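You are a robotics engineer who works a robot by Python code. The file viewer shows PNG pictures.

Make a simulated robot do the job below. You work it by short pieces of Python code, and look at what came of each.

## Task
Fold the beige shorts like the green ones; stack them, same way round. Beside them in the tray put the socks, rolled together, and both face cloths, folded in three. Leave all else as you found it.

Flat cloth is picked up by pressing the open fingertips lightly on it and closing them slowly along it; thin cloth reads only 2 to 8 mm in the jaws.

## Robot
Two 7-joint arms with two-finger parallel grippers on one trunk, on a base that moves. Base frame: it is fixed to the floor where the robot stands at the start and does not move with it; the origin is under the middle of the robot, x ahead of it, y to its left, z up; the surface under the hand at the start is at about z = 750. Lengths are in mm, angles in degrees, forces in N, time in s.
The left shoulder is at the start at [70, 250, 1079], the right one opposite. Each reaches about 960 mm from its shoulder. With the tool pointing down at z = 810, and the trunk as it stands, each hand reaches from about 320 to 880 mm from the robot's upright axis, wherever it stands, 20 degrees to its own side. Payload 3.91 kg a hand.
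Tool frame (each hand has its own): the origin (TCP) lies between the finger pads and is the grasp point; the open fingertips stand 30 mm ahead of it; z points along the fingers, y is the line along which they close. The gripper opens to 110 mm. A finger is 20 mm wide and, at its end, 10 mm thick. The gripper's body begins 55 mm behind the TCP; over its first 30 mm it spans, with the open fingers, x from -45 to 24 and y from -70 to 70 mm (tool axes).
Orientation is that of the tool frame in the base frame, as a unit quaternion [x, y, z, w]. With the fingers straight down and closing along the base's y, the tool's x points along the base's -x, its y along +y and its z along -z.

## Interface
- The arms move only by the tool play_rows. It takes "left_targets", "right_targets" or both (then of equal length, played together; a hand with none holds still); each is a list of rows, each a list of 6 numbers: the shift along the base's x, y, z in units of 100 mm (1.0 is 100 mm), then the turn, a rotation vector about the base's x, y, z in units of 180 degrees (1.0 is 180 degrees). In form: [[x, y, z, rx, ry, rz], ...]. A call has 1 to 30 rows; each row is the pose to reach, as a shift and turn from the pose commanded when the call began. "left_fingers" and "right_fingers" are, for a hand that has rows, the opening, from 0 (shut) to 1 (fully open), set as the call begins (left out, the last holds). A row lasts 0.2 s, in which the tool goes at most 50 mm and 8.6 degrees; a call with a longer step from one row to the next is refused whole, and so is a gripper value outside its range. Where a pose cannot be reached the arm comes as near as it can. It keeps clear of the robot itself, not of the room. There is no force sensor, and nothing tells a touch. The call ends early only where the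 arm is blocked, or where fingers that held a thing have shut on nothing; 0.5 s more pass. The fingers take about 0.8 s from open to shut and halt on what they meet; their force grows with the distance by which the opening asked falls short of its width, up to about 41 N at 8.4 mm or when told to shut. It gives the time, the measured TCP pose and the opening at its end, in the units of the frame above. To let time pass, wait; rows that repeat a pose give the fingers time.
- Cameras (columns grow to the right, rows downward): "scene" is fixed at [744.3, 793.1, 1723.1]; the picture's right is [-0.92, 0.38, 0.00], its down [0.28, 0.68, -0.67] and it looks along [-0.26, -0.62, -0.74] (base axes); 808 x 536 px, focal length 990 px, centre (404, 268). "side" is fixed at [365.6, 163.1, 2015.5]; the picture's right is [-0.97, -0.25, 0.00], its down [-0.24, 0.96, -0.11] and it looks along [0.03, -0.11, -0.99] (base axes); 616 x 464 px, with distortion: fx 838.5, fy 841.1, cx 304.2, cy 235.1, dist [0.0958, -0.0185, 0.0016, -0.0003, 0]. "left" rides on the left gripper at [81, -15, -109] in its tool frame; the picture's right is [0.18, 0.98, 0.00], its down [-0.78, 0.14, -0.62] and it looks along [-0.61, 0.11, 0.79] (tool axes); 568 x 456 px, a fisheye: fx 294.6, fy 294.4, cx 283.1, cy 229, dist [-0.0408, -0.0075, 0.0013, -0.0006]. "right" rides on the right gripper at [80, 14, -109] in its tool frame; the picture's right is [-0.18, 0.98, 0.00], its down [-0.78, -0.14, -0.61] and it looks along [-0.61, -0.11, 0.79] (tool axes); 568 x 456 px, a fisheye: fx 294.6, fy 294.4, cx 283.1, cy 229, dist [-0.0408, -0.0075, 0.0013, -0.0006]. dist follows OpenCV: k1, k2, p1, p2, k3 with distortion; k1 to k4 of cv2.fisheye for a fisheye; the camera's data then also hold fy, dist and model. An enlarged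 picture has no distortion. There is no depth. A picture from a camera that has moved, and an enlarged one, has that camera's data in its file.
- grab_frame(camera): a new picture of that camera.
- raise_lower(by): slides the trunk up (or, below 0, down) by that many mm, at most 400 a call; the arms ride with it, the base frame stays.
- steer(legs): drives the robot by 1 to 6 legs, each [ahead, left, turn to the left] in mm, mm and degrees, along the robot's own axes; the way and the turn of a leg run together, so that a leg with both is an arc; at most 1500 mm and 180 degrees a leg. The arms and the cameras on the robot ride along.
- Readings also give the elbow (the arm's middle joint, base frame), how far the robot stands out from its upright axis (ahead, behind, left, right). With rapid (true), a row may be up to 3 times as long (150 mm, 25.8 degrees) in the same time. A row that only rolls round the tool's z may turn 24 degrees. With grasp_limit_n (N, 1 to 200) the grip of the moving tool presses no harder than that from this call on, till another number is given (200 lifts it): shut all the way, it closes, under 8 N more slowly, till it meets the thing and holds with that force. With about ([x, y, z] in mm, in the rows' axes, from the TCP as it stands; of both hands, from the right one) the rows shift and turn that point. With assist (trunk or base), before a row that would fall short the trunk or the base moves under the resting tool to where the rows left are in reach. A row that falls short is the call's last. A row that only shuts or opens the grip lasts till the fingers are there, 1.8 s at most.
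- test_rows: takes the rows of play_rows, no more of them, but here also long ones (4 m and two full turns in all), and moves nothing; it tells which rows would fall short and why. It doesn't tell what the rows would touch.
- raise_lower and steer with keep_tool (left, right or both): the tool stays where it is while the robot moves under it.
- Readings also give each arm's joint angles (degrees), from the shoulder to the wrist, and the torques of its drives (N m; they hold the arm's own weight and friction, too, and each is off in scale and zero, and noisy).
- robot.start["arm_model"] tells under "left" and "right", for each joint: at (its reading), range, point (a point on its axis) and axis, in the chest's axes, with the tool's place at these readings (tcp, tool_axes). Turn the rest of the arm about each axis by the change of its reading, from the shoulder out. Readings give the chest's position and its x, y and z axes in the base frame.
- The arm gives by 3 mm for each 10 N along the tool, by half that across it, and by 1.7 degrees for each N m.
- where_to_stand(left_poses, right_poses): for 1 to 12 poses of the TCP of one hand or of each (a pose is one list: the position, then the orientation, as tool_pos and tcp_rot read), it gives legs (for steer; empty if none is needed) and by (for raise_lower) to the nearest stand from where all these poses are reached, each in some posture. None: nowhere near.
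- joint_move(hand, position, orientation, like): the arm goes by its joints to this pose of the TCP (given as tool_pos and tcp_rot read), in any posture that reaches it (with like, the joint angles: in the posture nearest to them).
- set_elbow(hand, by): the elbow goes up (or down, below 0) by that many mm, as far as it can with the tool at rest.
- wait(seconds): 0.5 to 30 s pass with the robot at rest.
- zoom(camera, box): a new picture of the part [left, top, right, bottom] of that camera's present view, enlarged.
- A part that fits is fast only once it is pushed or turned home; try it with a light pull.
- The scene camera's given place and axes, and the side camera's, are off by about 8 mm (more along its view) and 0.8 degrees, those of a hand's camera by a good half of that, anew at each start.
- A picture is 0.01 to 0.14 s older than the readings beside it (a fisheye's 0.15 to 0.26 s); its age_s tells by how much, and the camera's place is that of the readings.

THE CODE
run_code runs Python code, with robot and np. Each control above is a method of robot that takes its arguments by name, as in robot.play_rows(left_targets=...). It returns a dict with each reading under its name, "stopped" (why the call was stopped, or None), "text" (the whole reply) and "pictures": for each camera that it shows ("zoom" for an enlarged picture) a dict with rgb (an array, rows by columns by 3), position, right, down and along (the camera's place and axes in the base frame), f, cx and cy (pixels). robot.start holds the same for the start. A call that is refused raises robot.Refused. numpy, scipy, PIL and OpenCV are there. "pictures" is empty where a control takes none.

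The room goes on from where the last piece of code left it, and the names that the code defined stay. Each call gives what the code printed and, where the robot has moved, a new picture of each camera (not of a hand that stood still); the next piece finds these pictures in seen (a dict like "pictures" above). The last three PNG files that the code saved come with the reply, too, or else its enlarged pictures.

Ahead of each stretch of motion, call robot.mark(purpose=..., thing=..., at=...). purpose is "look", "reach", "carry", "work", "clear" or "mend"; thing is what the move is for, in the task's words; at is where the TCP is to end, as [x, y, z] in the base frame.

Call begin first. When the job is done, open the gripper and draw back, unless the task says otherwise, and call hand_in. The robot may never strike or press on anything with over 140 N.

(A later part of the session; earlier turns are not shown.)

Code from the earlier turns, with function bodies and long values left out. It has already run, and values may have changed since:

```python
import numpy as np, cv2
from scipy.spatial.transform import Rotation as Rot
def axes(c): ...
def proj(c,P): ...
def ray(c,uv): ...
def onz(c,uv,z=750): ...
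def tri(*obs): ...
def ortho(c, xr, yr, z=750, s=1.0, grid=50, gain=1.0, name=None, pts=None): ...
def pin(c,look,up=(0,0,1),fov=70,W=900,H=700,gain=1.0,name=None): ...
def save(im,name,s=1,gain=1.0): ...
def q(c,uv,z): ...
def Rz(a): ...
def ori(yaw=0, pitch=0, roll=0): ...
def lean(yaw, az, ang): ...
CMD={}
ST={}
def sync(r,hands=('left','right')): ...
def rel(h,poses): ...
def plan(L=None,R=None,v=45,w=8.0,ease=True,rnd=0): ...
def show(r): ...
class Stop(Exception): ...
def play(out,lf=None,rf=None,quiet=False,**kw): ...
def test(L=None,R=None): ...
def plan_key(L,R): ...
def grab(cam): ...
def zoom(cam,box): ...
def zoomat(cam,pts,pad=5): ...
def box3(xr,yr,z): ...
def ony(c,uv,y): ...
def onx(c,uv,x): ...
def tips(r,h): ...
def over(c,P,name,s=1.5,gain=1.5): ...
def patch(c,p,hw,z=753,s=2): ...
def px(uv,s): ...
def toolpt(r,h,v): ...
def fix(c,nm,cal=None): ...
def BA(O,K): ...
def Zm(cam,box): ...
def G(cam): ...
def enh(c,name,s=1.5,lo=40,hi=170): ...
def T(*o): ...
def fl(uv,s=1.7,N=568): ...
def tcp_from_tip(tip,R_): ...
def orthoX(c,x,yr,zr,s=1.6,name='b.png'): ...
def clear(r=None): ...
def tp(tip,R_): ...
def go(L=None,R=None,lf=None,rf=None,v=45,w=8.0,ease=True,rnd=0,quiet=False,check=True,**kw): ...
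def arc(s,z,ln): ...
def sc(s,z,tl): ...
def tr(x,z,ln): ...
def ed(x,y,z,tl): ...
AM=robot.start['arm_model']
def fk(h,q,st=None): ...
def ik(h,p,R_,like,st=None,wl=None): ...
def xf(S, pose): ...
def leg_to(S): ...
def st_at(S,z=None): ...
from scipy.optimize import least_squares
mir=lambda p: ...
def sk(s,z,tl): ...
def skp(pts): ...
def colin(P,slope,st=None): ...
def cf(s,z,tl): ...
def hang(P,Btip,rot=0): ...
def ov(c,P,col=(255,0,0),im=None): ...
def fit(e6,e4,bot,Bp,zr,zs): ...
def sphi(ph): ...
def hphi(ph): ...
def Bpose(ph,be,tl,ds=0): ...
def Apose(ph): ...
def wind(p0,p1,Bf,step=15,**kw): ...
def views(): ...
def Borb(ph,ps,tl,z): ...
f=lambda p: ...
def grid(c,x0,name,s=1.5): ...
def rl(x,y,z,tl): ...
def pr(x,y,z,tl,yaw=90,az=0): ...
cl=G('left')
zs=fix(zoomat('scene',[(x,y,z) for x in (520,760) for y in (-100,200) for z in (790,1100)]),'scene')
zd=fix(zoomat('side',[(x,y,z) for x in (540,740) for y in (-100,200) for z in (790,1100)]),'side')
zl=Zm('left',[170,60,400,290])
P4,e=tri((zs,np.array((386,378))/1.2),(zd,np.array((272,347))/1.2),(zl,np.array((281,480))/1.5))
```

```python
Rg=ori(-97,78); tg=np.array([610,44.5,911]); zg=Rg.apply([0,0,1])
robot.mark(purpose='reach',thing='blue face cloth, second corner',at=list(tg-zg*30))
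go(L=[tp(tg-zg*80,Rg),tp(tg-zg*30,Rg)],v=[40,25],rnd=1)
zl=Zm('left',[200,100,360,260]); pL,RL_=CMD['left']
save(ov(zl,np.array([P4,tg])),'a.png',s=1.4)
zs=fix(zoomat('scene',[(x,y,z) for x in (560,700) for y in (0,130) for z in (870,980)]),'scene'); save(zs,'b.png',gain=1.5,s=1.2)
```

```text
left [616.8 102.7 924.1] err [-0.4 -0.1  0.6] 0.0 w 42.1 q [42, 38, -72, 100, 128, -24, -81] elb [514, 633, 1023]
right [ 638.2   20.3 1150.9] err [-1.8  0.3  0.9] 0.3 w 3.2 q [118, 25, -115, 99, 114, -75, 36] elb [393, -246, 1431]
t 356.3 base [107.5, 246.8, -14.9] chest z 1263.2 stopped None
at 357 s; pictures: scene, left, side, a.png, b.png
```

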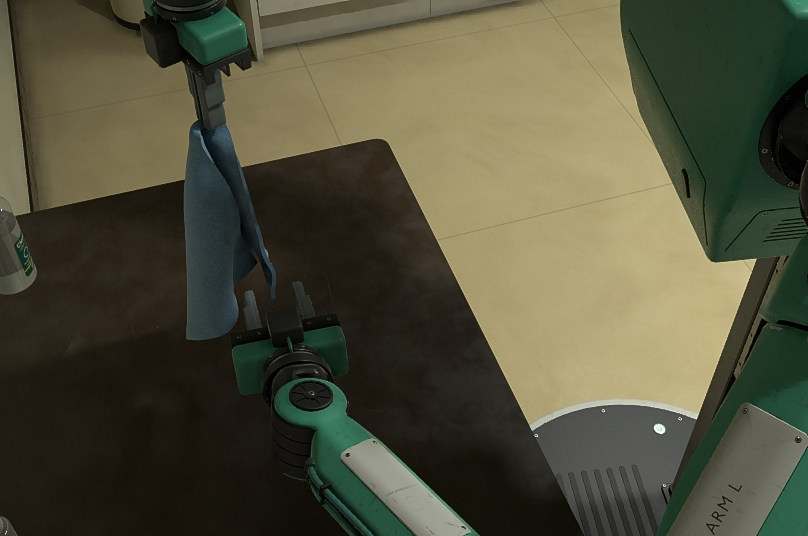

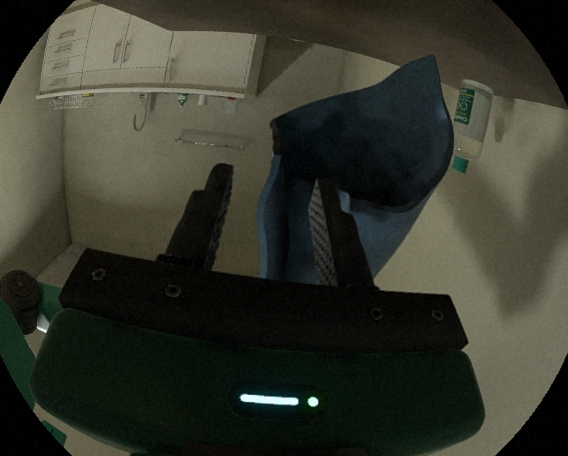

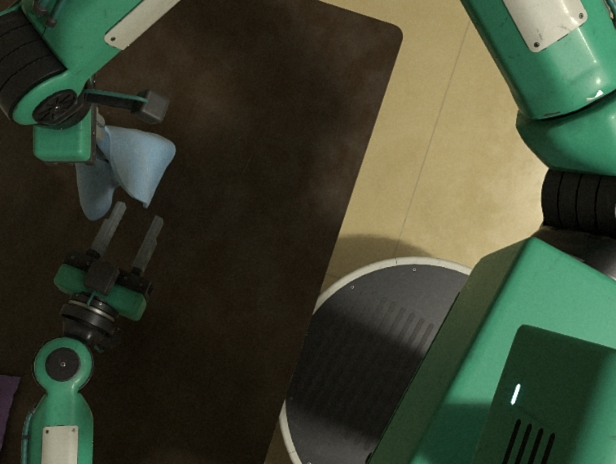

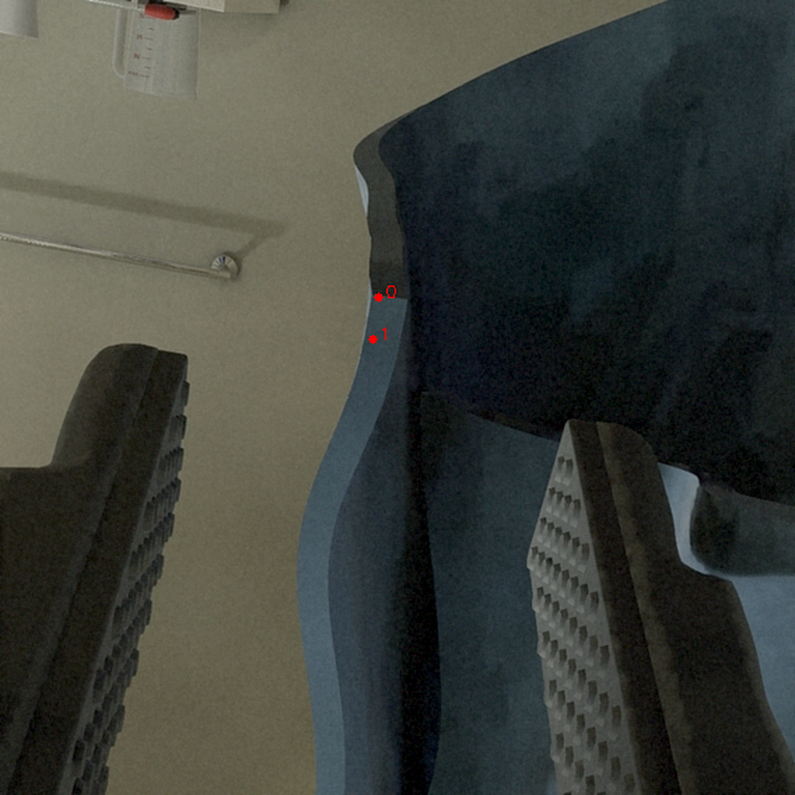

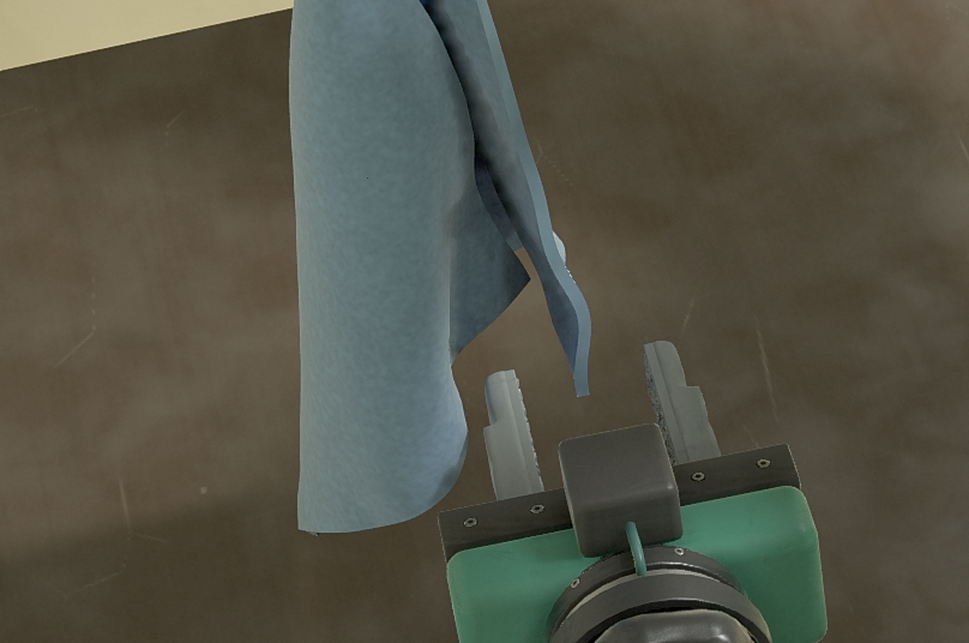

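```python
go(L=[tp(tg+[0.7,0,0],Rg)],v=12,quiet=True)
go(L=[CMD['left']]*4,lf=0,grasp_limit_n=35,ease=False)
def wp(x,y,z,tl,pitch,yaw): return tp((x,y,z),Rot.from_euler('y',-tl,degrees=True)*ori(yaw,pitch))
yL,yR=250,42
robot.mark(purpose='work',thing='blue face cloth: spread it',at=[730,146,1040])
go(L=[wp(650,130,945,0,55,-93),wp(700,215,1000,5,20,-90),wp(730,yL,1010,18,-3,-90)],R=[wp(660,15,1095,0,-5,-15),wp(700,25,1050,5,-20,-60),wp(730,yR,1006,18,-38,-90)],v=30,w=8,rnd=1)
zs=G('scene'); cl=G('left'); cr=G('right'); save(np.hstack([cl['rgb'],cr['rgb']]),'a.png',gain=1.5,s=1.3)
```

```text
left [613.7  73.7 917.3] err [-0.6  0.1  0.1] 0.4 w 2.7 q [43, 34, -73, 97, 126, -23, -79] elb [520, 607, 1015]
right [ 638.7   19.8 1150.9] err [-1.3 -0.2  0.9] 0.2 w 3.2 q [118, 25, -115, 99, 114, -75, 36] elb [393, -246, 1431]
t 360.5 base [107.5, 246.8, -14.9] chest z 1263.2 stopped None
left [ 721.   248.1 1039.8] err [ 0.3 -0.3  1.3] 0.3 w 2.7 q [112, 31, -124, 109, 82, -66, 4] elb [606, 568, 1386]
right [ 721.4   23.6 1029.3] err [-1.3  0.1  0.8] 0.1 w 3.4 q [100, 32, -119, 91, 134, -34, 100] elb [394, -294, 1317]
t 364.3 base [107.5, 246.8, -14.9] chest z 1262.8 stopped None
at 365 s; pictures: scene, right, left, side, a.png
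```

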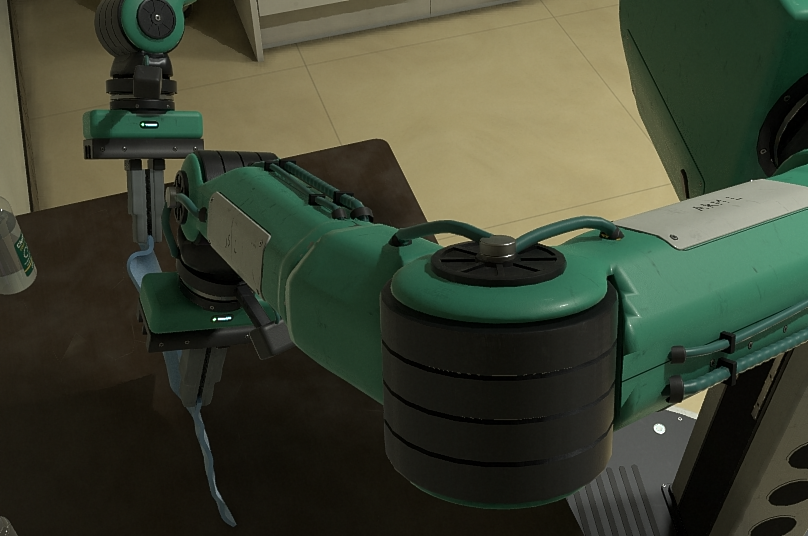

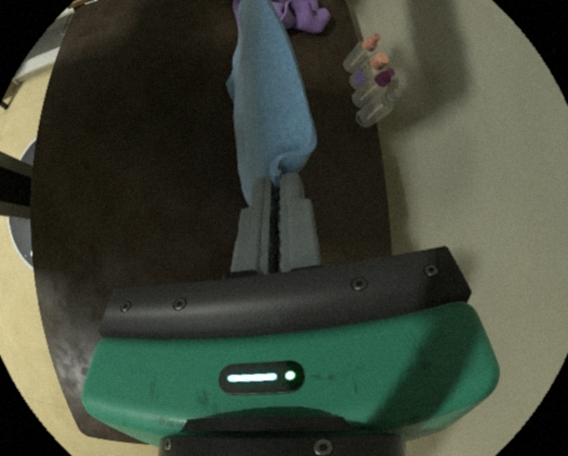

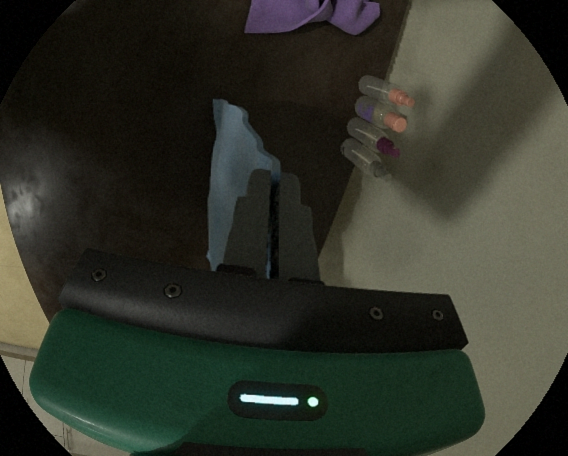

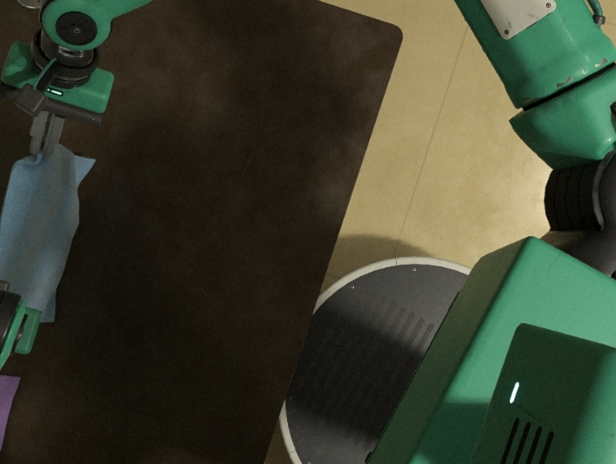

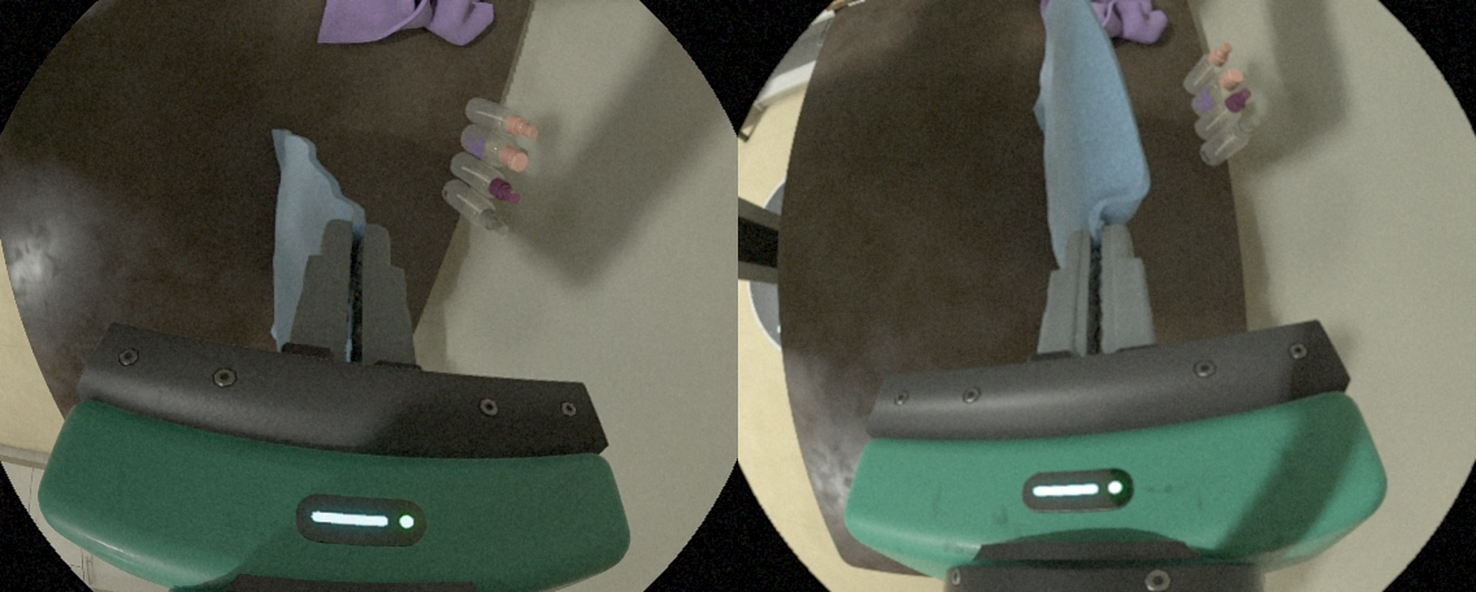

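```python
cd=G('side')
print('C3',tri((zs,(233,526)),(cl,(215,100)),(cd,(55,321))))
print('C2',tri((cd,(96,159)),(cl,(207,258))))
zr=Zm('right',[200,0,380,260]); save(zr,'a.png',gain=1.5,s=1.3)
zd=Zm('side',[0,120,140,340]); save(zd,'b.png',gain=1.5,s=1.5)
```

```text
C3 (array([726.7050927 , 245.85217295, 765.24259892]), [1.1, 1.0, 2.2])
C2 (array([728.40615152,   3.67909897, 788.38507432]), [1.3, 1.3])
at 368 s; pictures: a.png, b.png
```

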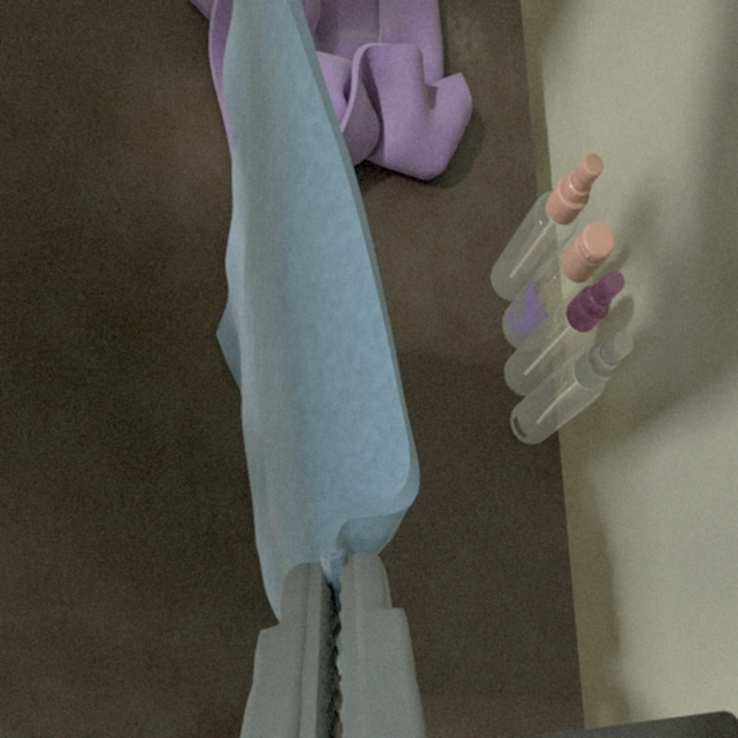

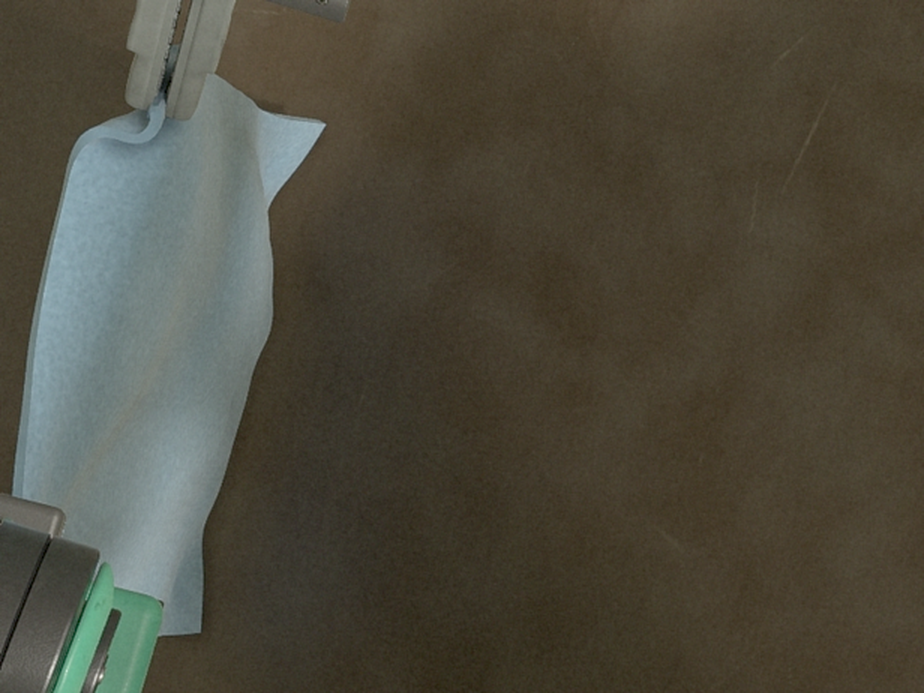

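```python
yL,yR=252,26
def two(pts,dzR=-8,pR=-38,pL=-3):
    return dict(L=[wp(x,yL,z,tl,pL,-90) for x,z,tl in pts],R=[wp(x,yR,z+(dzR if z>830 else -1),tl,pR,-90) for x,z,tl in pts])
go(**two([(762,1004,22),(715,984,24),(675,955,24)]),v=[18,16,20],rnd=1,quiet=True)
zd=Zm('side',[0,110,180,350]); save(zd,'b.png',gain=1.5,s=1.3)
cl=G('left'); cr=G('right'); save(np.hstack([cl['rgb'],cr['rgb']]),'a.png',gain=1.5,s=1.3)
```

```text
at 371 s; pictures: scene, right, left, side, b.png, a.png
```

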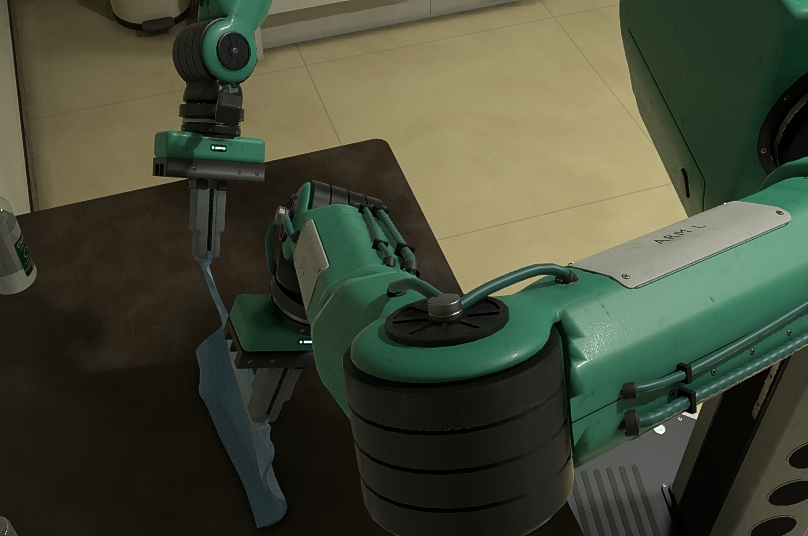

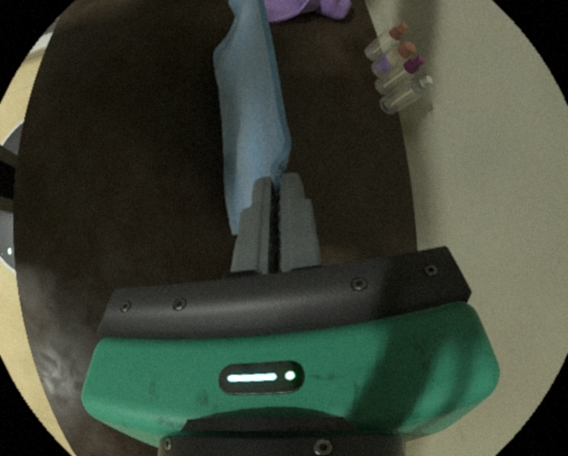

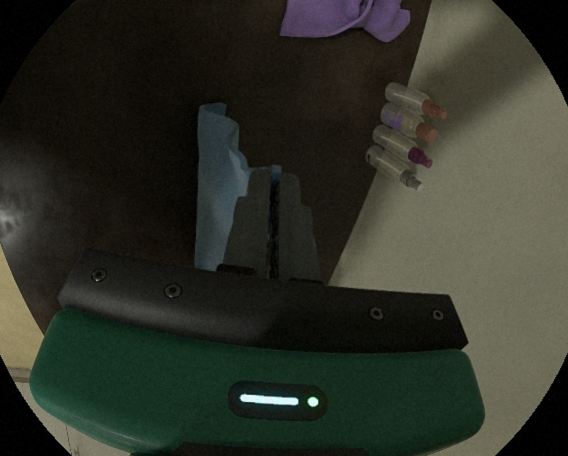

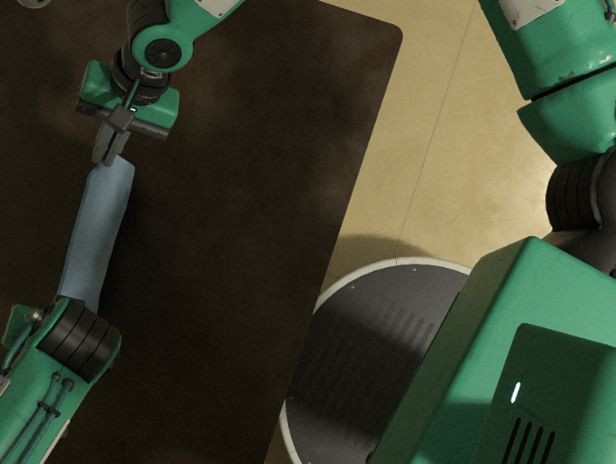

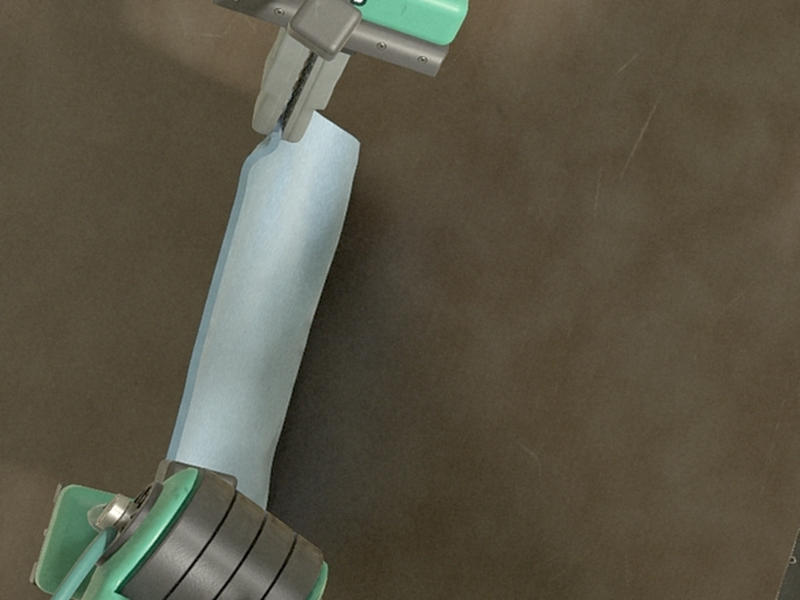

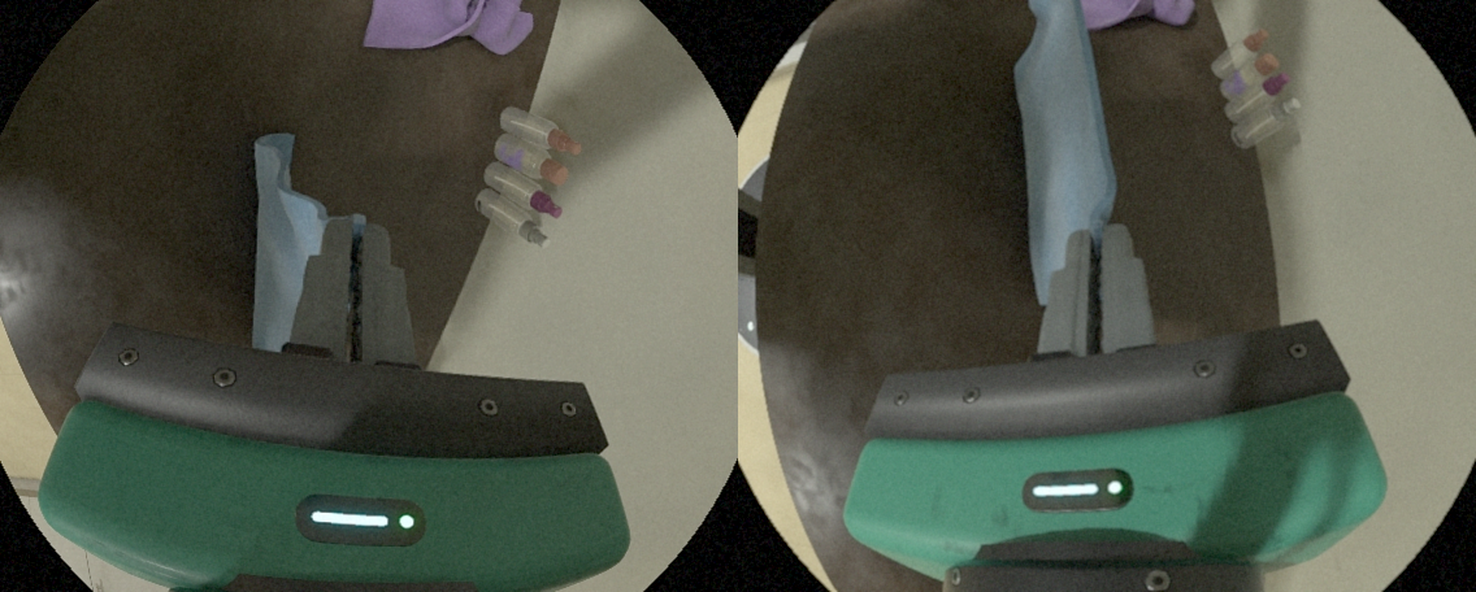

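```python
go(**two([(610,895,24),(545,838,24),(492,797,24)]),v=28,rnd=1)
cd=G('side'); cs=G('scene')
ortho(cd,(400,780),(-60,340),z=754,s=2.3,gain=1.5,name='o1.png'); ortho(cs,(400,780),(-60,340),z=754,s=2.3,gain=1.5,name='o2.png')
cl=G('left'); cr=G('right'); save(np.hstack([cl['rgb'],cr['rgb']]),'a.png',gain=1.5,s=1.3)
```

```text
left [479.7 249.5 825.6] err [-0.1 -0.9  1.2] 0.3 w 2.7 q [76, 20, -128, 126, 36, -86, 49] elb [624, 491, 1157]
right [480.4   7.8 818.2] err [-2.   0.3  0.6] 0.3 w 3.4 q [89, 40, -147, 116, 135, 11, 76] elb [352, -335, 1242]
t 373.5 base [107.5, 246.8, -14.9] chest z 1264.3 stopped None
at 374 s; pictures: scene, right, left, side, o1.png, o2.png, a.png
```

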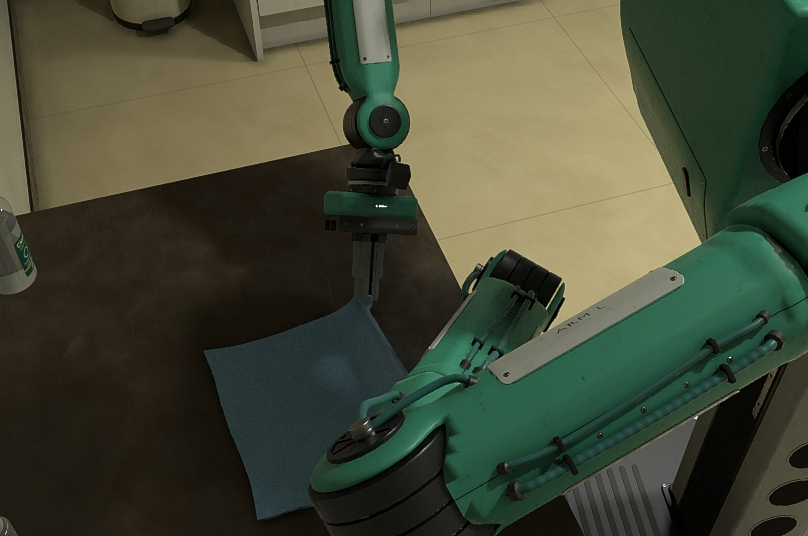

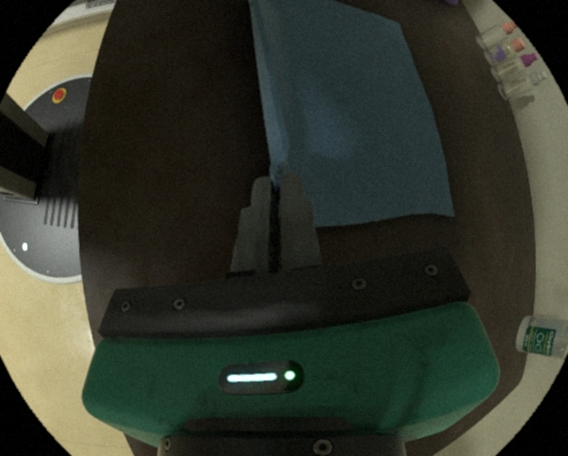

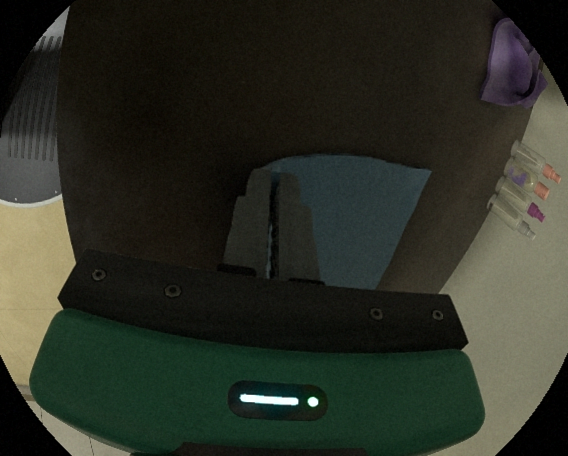

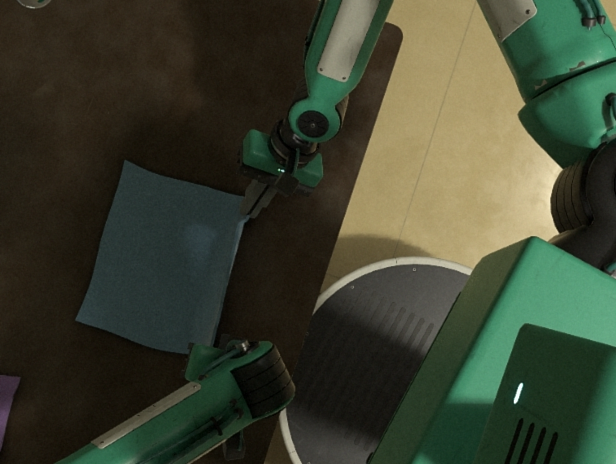

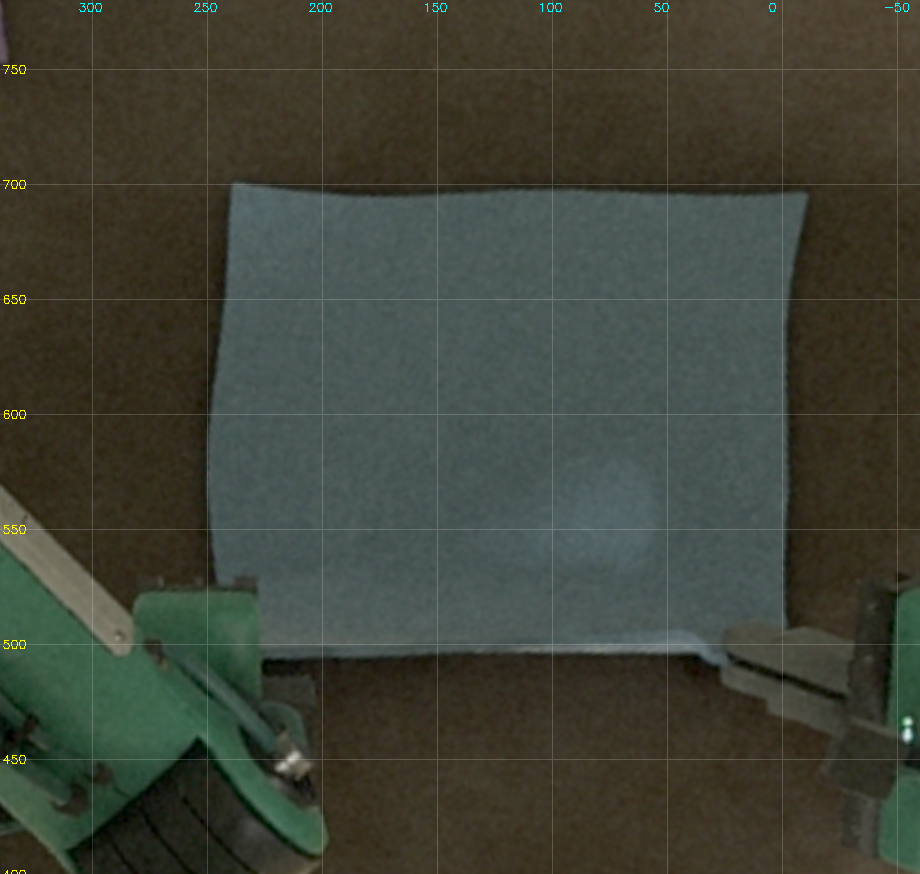

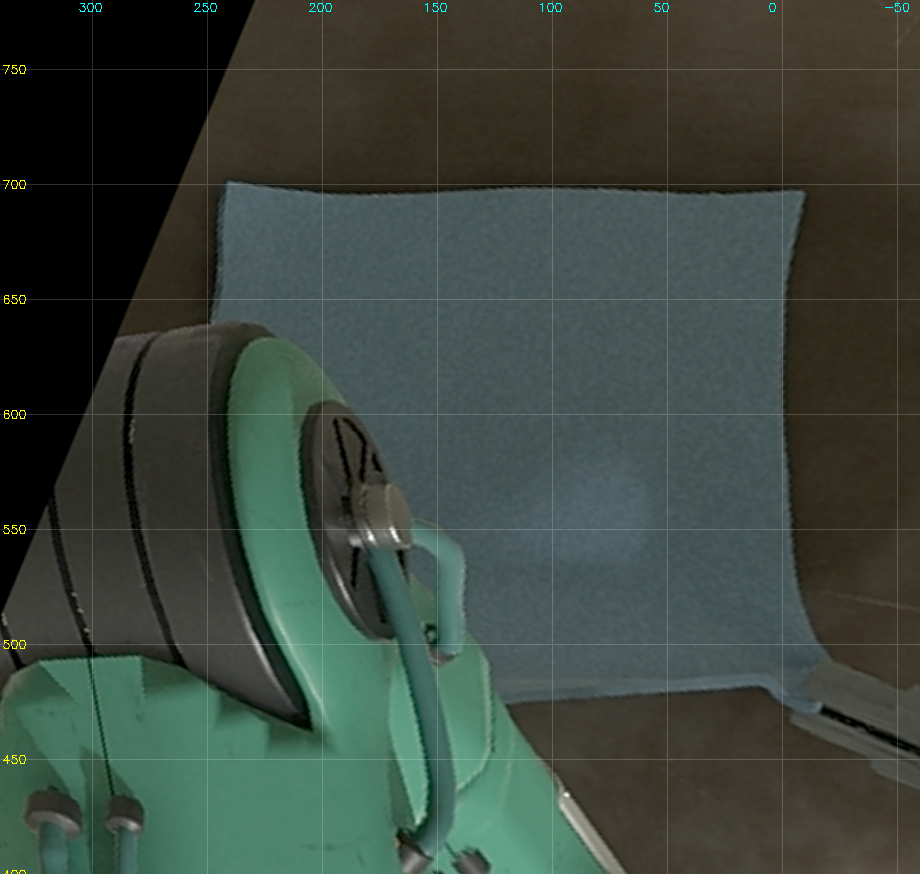

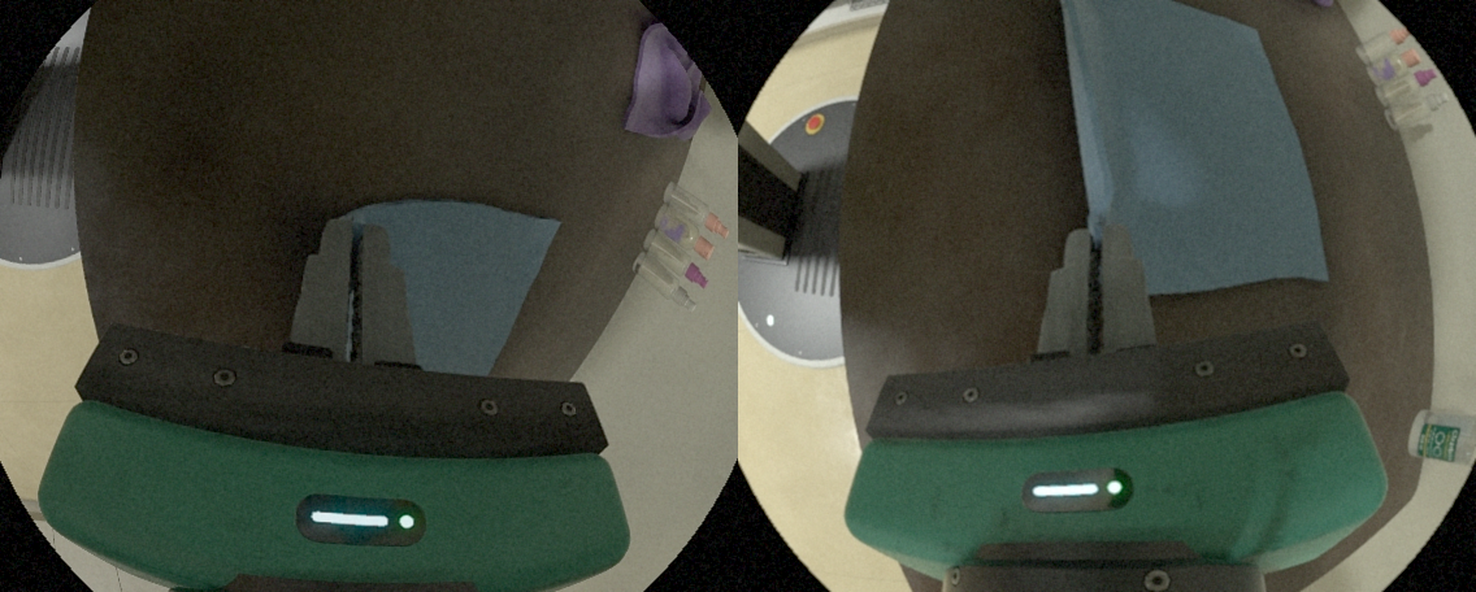

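```python
robot.mark(purpose='work',thing='blue face cloth: fold the near third',at=[592,128,795])
pts=[(498,803,8,248,24),(526,806,-10,243,21),(556,797,-27,239,19),(577,772,-38,237,18)]
go(L=[wp(x,a,z,tl,-3,-90) for x,z,tl,a,b in pts],R=[wp(x+3,b,z,tl,-34,-90) for x,z,tl,a,b in pts],v=16,w=7,rnd=1)
cd=G('side'); cs=G('scene')
ortho(cd,(440,760),(-60,340),z=757,s=2.3,gain=1.5,name='o1.png'); ortho(cs,(440,760),(-60,340),z=757,s=2.3,gain=1.5,name='o2.png')
cl=G('left'); cr=G('right'); save(np.hstack([cl['rgb'],cr['rgb']]),'a.png',gain=1.5,s=1.3)
```

```text
right hand would fall short: row 3, 4, 5, 6 (row 3: joint 3, 5 at its end (1 is at the shoulder); short by 10.0 mm and 9.0 degrees; another posture of the arm reaches the last pose; with assist the robot looks for a place from which the rows are in reach)
Traceback (most recent call last):
  File "code156", line 3, in <module>
    go(L=[wp(x,a,z,tl,-3,-90) for x,z,tl,a,b in pts],R=[wp(x+3,b,z,tl,-34,-90) for x,z,tl,a,b in pts],v=16,w=7,rnd=1)
    ~~^^^^^^^^^^^^^^^^^^^^^^^^^^^^^^^^^^^^^^^^^^^^^^^^^^^^^^^^^^^^^^^^^^^^^^^^^^^^^^^^^^^^^^^^^^^^^^^^^^^^^^^^^^^^^^^
  File "code63", line 8, in go
    print(t['text'][:900]); raise Stop('test')
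                            ^^^^^^^^^^^^^^^^^^
Stop: test
at 374 s; pictures: scene, side
```

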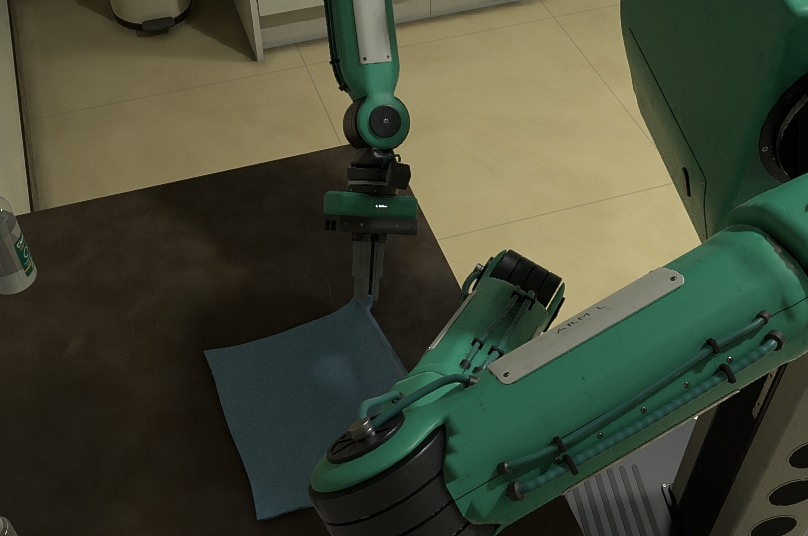

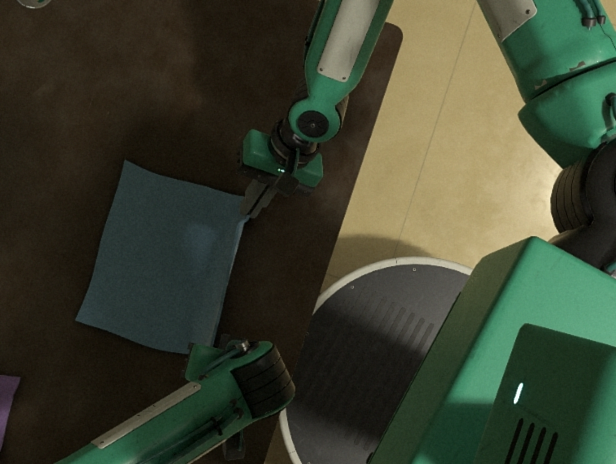

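```python
for pp in ([-30,-22,-15,-12],[-25,-15,-5,0],[-20,-10,0,10]):
    out=plan(L=[wp(x,a,z,tl,-3,-90) for x,z,tl,a,b in pts],R=[wp(x+3,b,z,tl,p,-90) for (x,z,tl,a,b),p in zip(pts,pp)],v=16,w=7,rnd=1)
    t=robot.test_rows(**{h+'_targets':rel(h,ps) for h,ps in out.items()}); print(pp,t['text'][:200])
q=np.array(ST['right_joint angles'])
for p in (-34,-15):
  for like in ([70,35,-100,100,120,-40,90],[50,35,-70,100,100,-60,100]):
    for (x,z,tl,a,b) in pts:
        P,R_=wp(x+3,b,z,tl,p,-90); s,e=ik('right',P,R_,np.array(like,float)); print(p,tl,s.round(),round(e,1),fk('right',s)[2][3].round())
```

```text
[-30, -22, -15, -12] right hand would fall short: row 2, 3, 4, 5, 6, 7, 8, 9, 10, 11, 12 (row 2: joint 3, 5 at its end (1 is at the shoulder); short by 4.0 mm and 4.0 degrees; another posture of the arm reaches the last p
[-25, -15, -5, 0] right hand would fall short: row 2, 3, 4, 5, 6, 7, 8, 9, 10, 11, 12, 13 (row 2: joint 3, 5 at its end (1 is at the shoulder); short by 4.0 mm and 5.0 degrees; another posture of the arm reaches the la
[-20, -10, 0, 10] right hand would fall short: row 2, 3, 4, 5, 6, 7, 8, 9, 10, 11, 12, 13 (row 2: joint 3, 5 at its end (1 is at the shoulder); short by 4.0 mm and 5.0 degrees; another posture of the arm reaches the la
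-34 8 [  66.   50. -107.  111.   83.  -34.  128.] 0.0 [ 275. -363. 1149.]
-34 -10 [  76.   41. -114.   98.  114.  -45.  117.] 0.0 [ 344. -331. 1179.]
-34 -27 [  73.   31. -111.   80.  128.  -64.  113.] 0.0 [ 386. -287. 1156.]
-34 -38 [  68.   23. -109.   61.  133.  -78.  111.] 0.0 [ 412. -237. 1119.]
-34 8 [ 40.  50. -73. 112.  76. -52. 123.] 0.0 [ 209. -346. 1059.]
-34 -10 [ 49.  43. -77.  98.  93. -66. 123.] 0.0 [ 275. -324. 1067.]
-34 -27 [ 54.  33. -79.  80. 105. -80. 122.] 0.0 [ 333. -281. 1061.]
-34 -38 [ 54.  24. -79.  61. 109. -90. 118.] 0.0 [ 370. -232. 1047.]
-15 8 [  62.   45. -100.  117.   58.  -57.  152.] 0.0 [ 298. -341. 1123.]
-15 -10 [  82.   33. -119.  102.   95.  -53.  140.] 0.0 [ 390. -299. 1208.]
-15 -27 [  81.   23. -120.   81.  118.  -67.  124.] 0.0 [ 431. -247. 1194.]
-15 -38 [  74.   16. -117.   62.  124.  -81.  117.] 0.0 [ 449. -198. 1148.]
-15 8 [ 41.  44. -74. 117.  54. -71. 142.] 0.0 [ 242. -322. 1041.]
-15 -10 [ 55.  37. -82. 102.  77. -77. 138.] 0.0 [ 317. -304. 1075.]
-15 -27 [ 60.  28. -86.  81.  94. -87. 130.] 0.0 [ 374. -259. 1083.]
-15 -38 [ 59.  19. -87.  62.  99. -96. 123.] 0.0 [ 405. -205. 1068.]
at 374 s; pictures: scene, side
```

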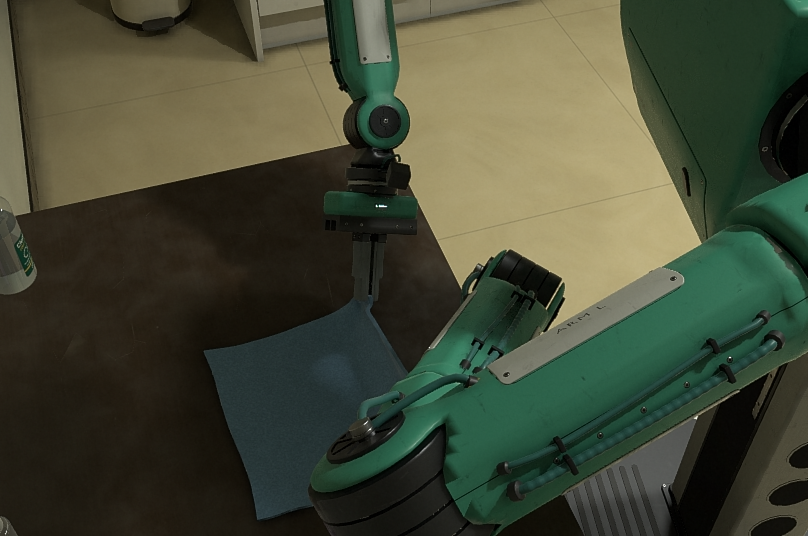

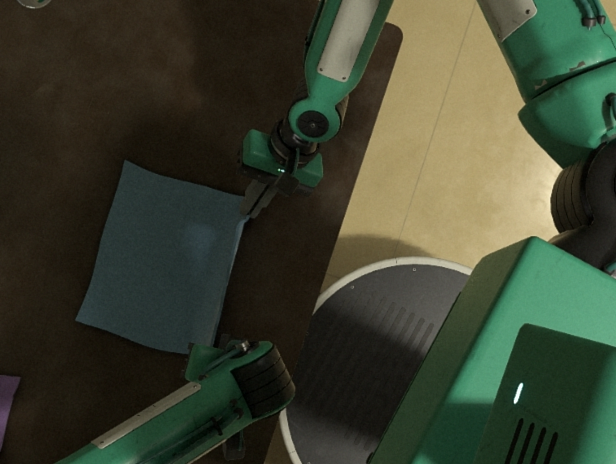

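```python
def ikel(h,p,R_,ze,like):
    lo,hi=np.array(AM[h]['range']).T
    def res(q):
        a,b,P=fk(h,q); return np.r_[a-p,np.degrees((b*R_.inv()).as_rotvec())*3,0.3*(P[3][2]-ze),0.003*(q-like)]
    s=least_squares(res,np.clip(like,lo+.1,hi-.1),bounds=(lo,hi)); return s.x,np.linalg.norm(s.fun[:6])
for tl,p in [(24,-38),(20,-38),(28,-38)]:
    s=q.copy(); P,R_=wp(492,26,796,tl,p,-90)
    for ze in range(1240,1090,-20):
        s,e=ikel('right',P,R_,ze,s); print(tl,ze,s.round(),round(e,1))
```

```text
24 1240 [  89.   40. -146.  115.  136.   10.   75.] 0.0
24 1220 [  84.   44. -140.  115.  164.    7.   43.] 0.0
24 1200 [  83.   45. -138.  115.  164.    7.   42.] 2.9
24 1180 [  81.   46. -137.  115.  164.    7.   41.] 5.7
24 1160 [  80.   47. -135.  114.  164.    6.   39.] 8.6
24 1140 [  78.   48. -133.  114.  164.    6.   38.] 11.4
24 1120 [  76.   49. -131.  114.  164.    6.   37.] 14.3
24 1100 [  75.   49. -129.  114.  164.    6.   36.] 17.1
20 1240 [  89.   40. -144.  114.  151.    5.   63.] 0.0
20 1220 [  87.   42. -142.  114.  164.    4.   48.] 2.1
20 1200 [  85.   43. -140.  114.  164.    4.   47.] 4.9
20 1180 [  84.   44. -139.  114.  164.    4.   46.] 7.7
20 1160 [  82.   45. -138.  113.  164.    4.   44.] 10.6
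20 1140 [  81.   46. -136.  113.  164.    3.   43.] 13.4
20 1120 [  79.   47. -134.  113.  164.    3.   42.] 16.2
20 1100 [  78.   47. -133.  113.  164.    3.   41.] 19.0
28 1240 [  88.   40. -147.  116.  132.   14.   75.] 0.4
28 1220 [  85.   44. -142.  116.  143.   11.   61.] 0.0
28 1200 [  80.   47. -135.  116.  164.    9.   37.] 0.4
28 1180 [  78.   48. -134.  115.  164.    9.   36.] 3.3
28 1160 [  77.   49. -132.  115.  164.    9.   34.] 6.1
28 1140 [  75.   50. -130.  115.  164.    8.   33.] 9.0
28 1120 [  73.   51. -128.  115.  164.    8.   32.] 11.9
28 1100 [  71.   51. -126.  115.  164.    8.   30.] 14.7
at 374 s; pictures: none, as the robot has not moved
```

```python
ok=[]
for tl0 in (8,14,20):
  for p0 in (-38,-44,-50,-56):
    Rw=[wp(497,25,801,tl0,p0,-90),wp(510,23,806,tl0-12,p0,-90),wp(529,21,806,-12,-38,-90),wp(559,19,797,-27,-34,-90),wp(580,18,772,-38,-34,-90)]
    out=plan(R=Rw,v=16,w=7,rnd=0)
    t=robot.test_rows(right_targets=rel('right',out['right'])); print(tl0,p0,t['text'][:150])
```

```text
8 -38 every row is in reach
8 -44 every row is in reach
8 -50 every row is in reach
8 -56 every row is in reach
14 -38 every row is in reach
14 -44 every row is in reach
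14 -50 every row is in reach
14 -56 every row is in reach
20 -38 every row is in reach
20 -44 every row is in reach
20 -50 every row is in reach
20 -56 every row is in reach
at 374 s; pictures: scene, side
```

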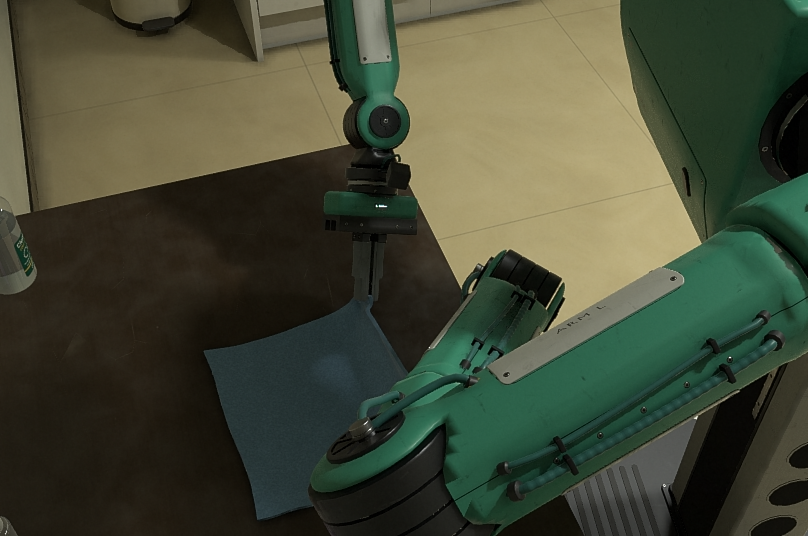

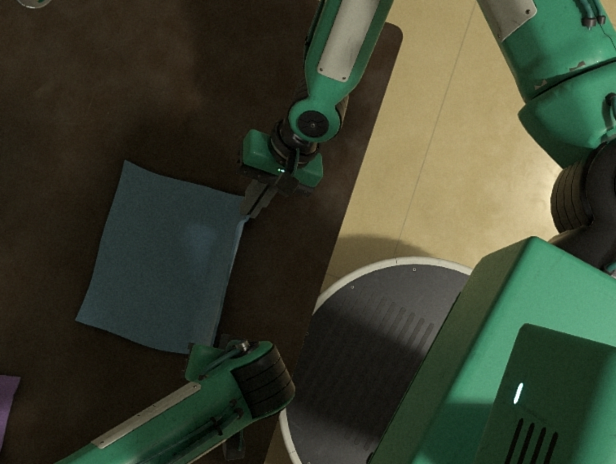

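```python
Rw=[wp(497,25,801,12,-42,-90),wp(510,23,806,0,-42,-90),wp(529,21,806,-12,-38,-90),wp(559,19,797,-27,-34,-90),wp(580,18,772,-38,-34,-90)]
Lw=[wp(496,249,802,12,-3,-90),wp(508,246,806,0,-3,-90),wp(526,243,806,-12,-3,-90),wp(556,239,797,-27,-3,-90),wp(577,237,772,-38,-3,-90)]
go(L=Lw,R=Rw,v=16,w=7)
cd=G('side'); cs=G('scene')
ortho(cd,(440,760),(-60,340),z=757,s=2.3,gain=1.5,name='o1.png'); ortho(cs,(440,760),(-60,340),z=757,s=2.3,gain=1.5,name='o2.png')
cl=G('left'); cr=G('right'); save(np.hstack([cl['rgb'],cr['rgb']]),'a.png',gain=1.5,s=1.3)
```

```text
left [594.6 235.3 796.7] err [-0.8 -0.1  1.1] 0.4 w 2.7 q [71, 25, -110, 80, 112, -76, -28] elb [614, 531, 1140]
right [594.1   1.6 792.3] err [-1.2  0.4  0.7] 0.2 w 3.2 q [72, 22, -116, 63, 139, -74, 109] elb [421, -237, 1141]
t 377.1 base [107.5, 246.8, -14.9] chest z 1264.4 stopped None
at 377 s; pictures: scene, right, left, side, o1.png, o2.png, a.png
```

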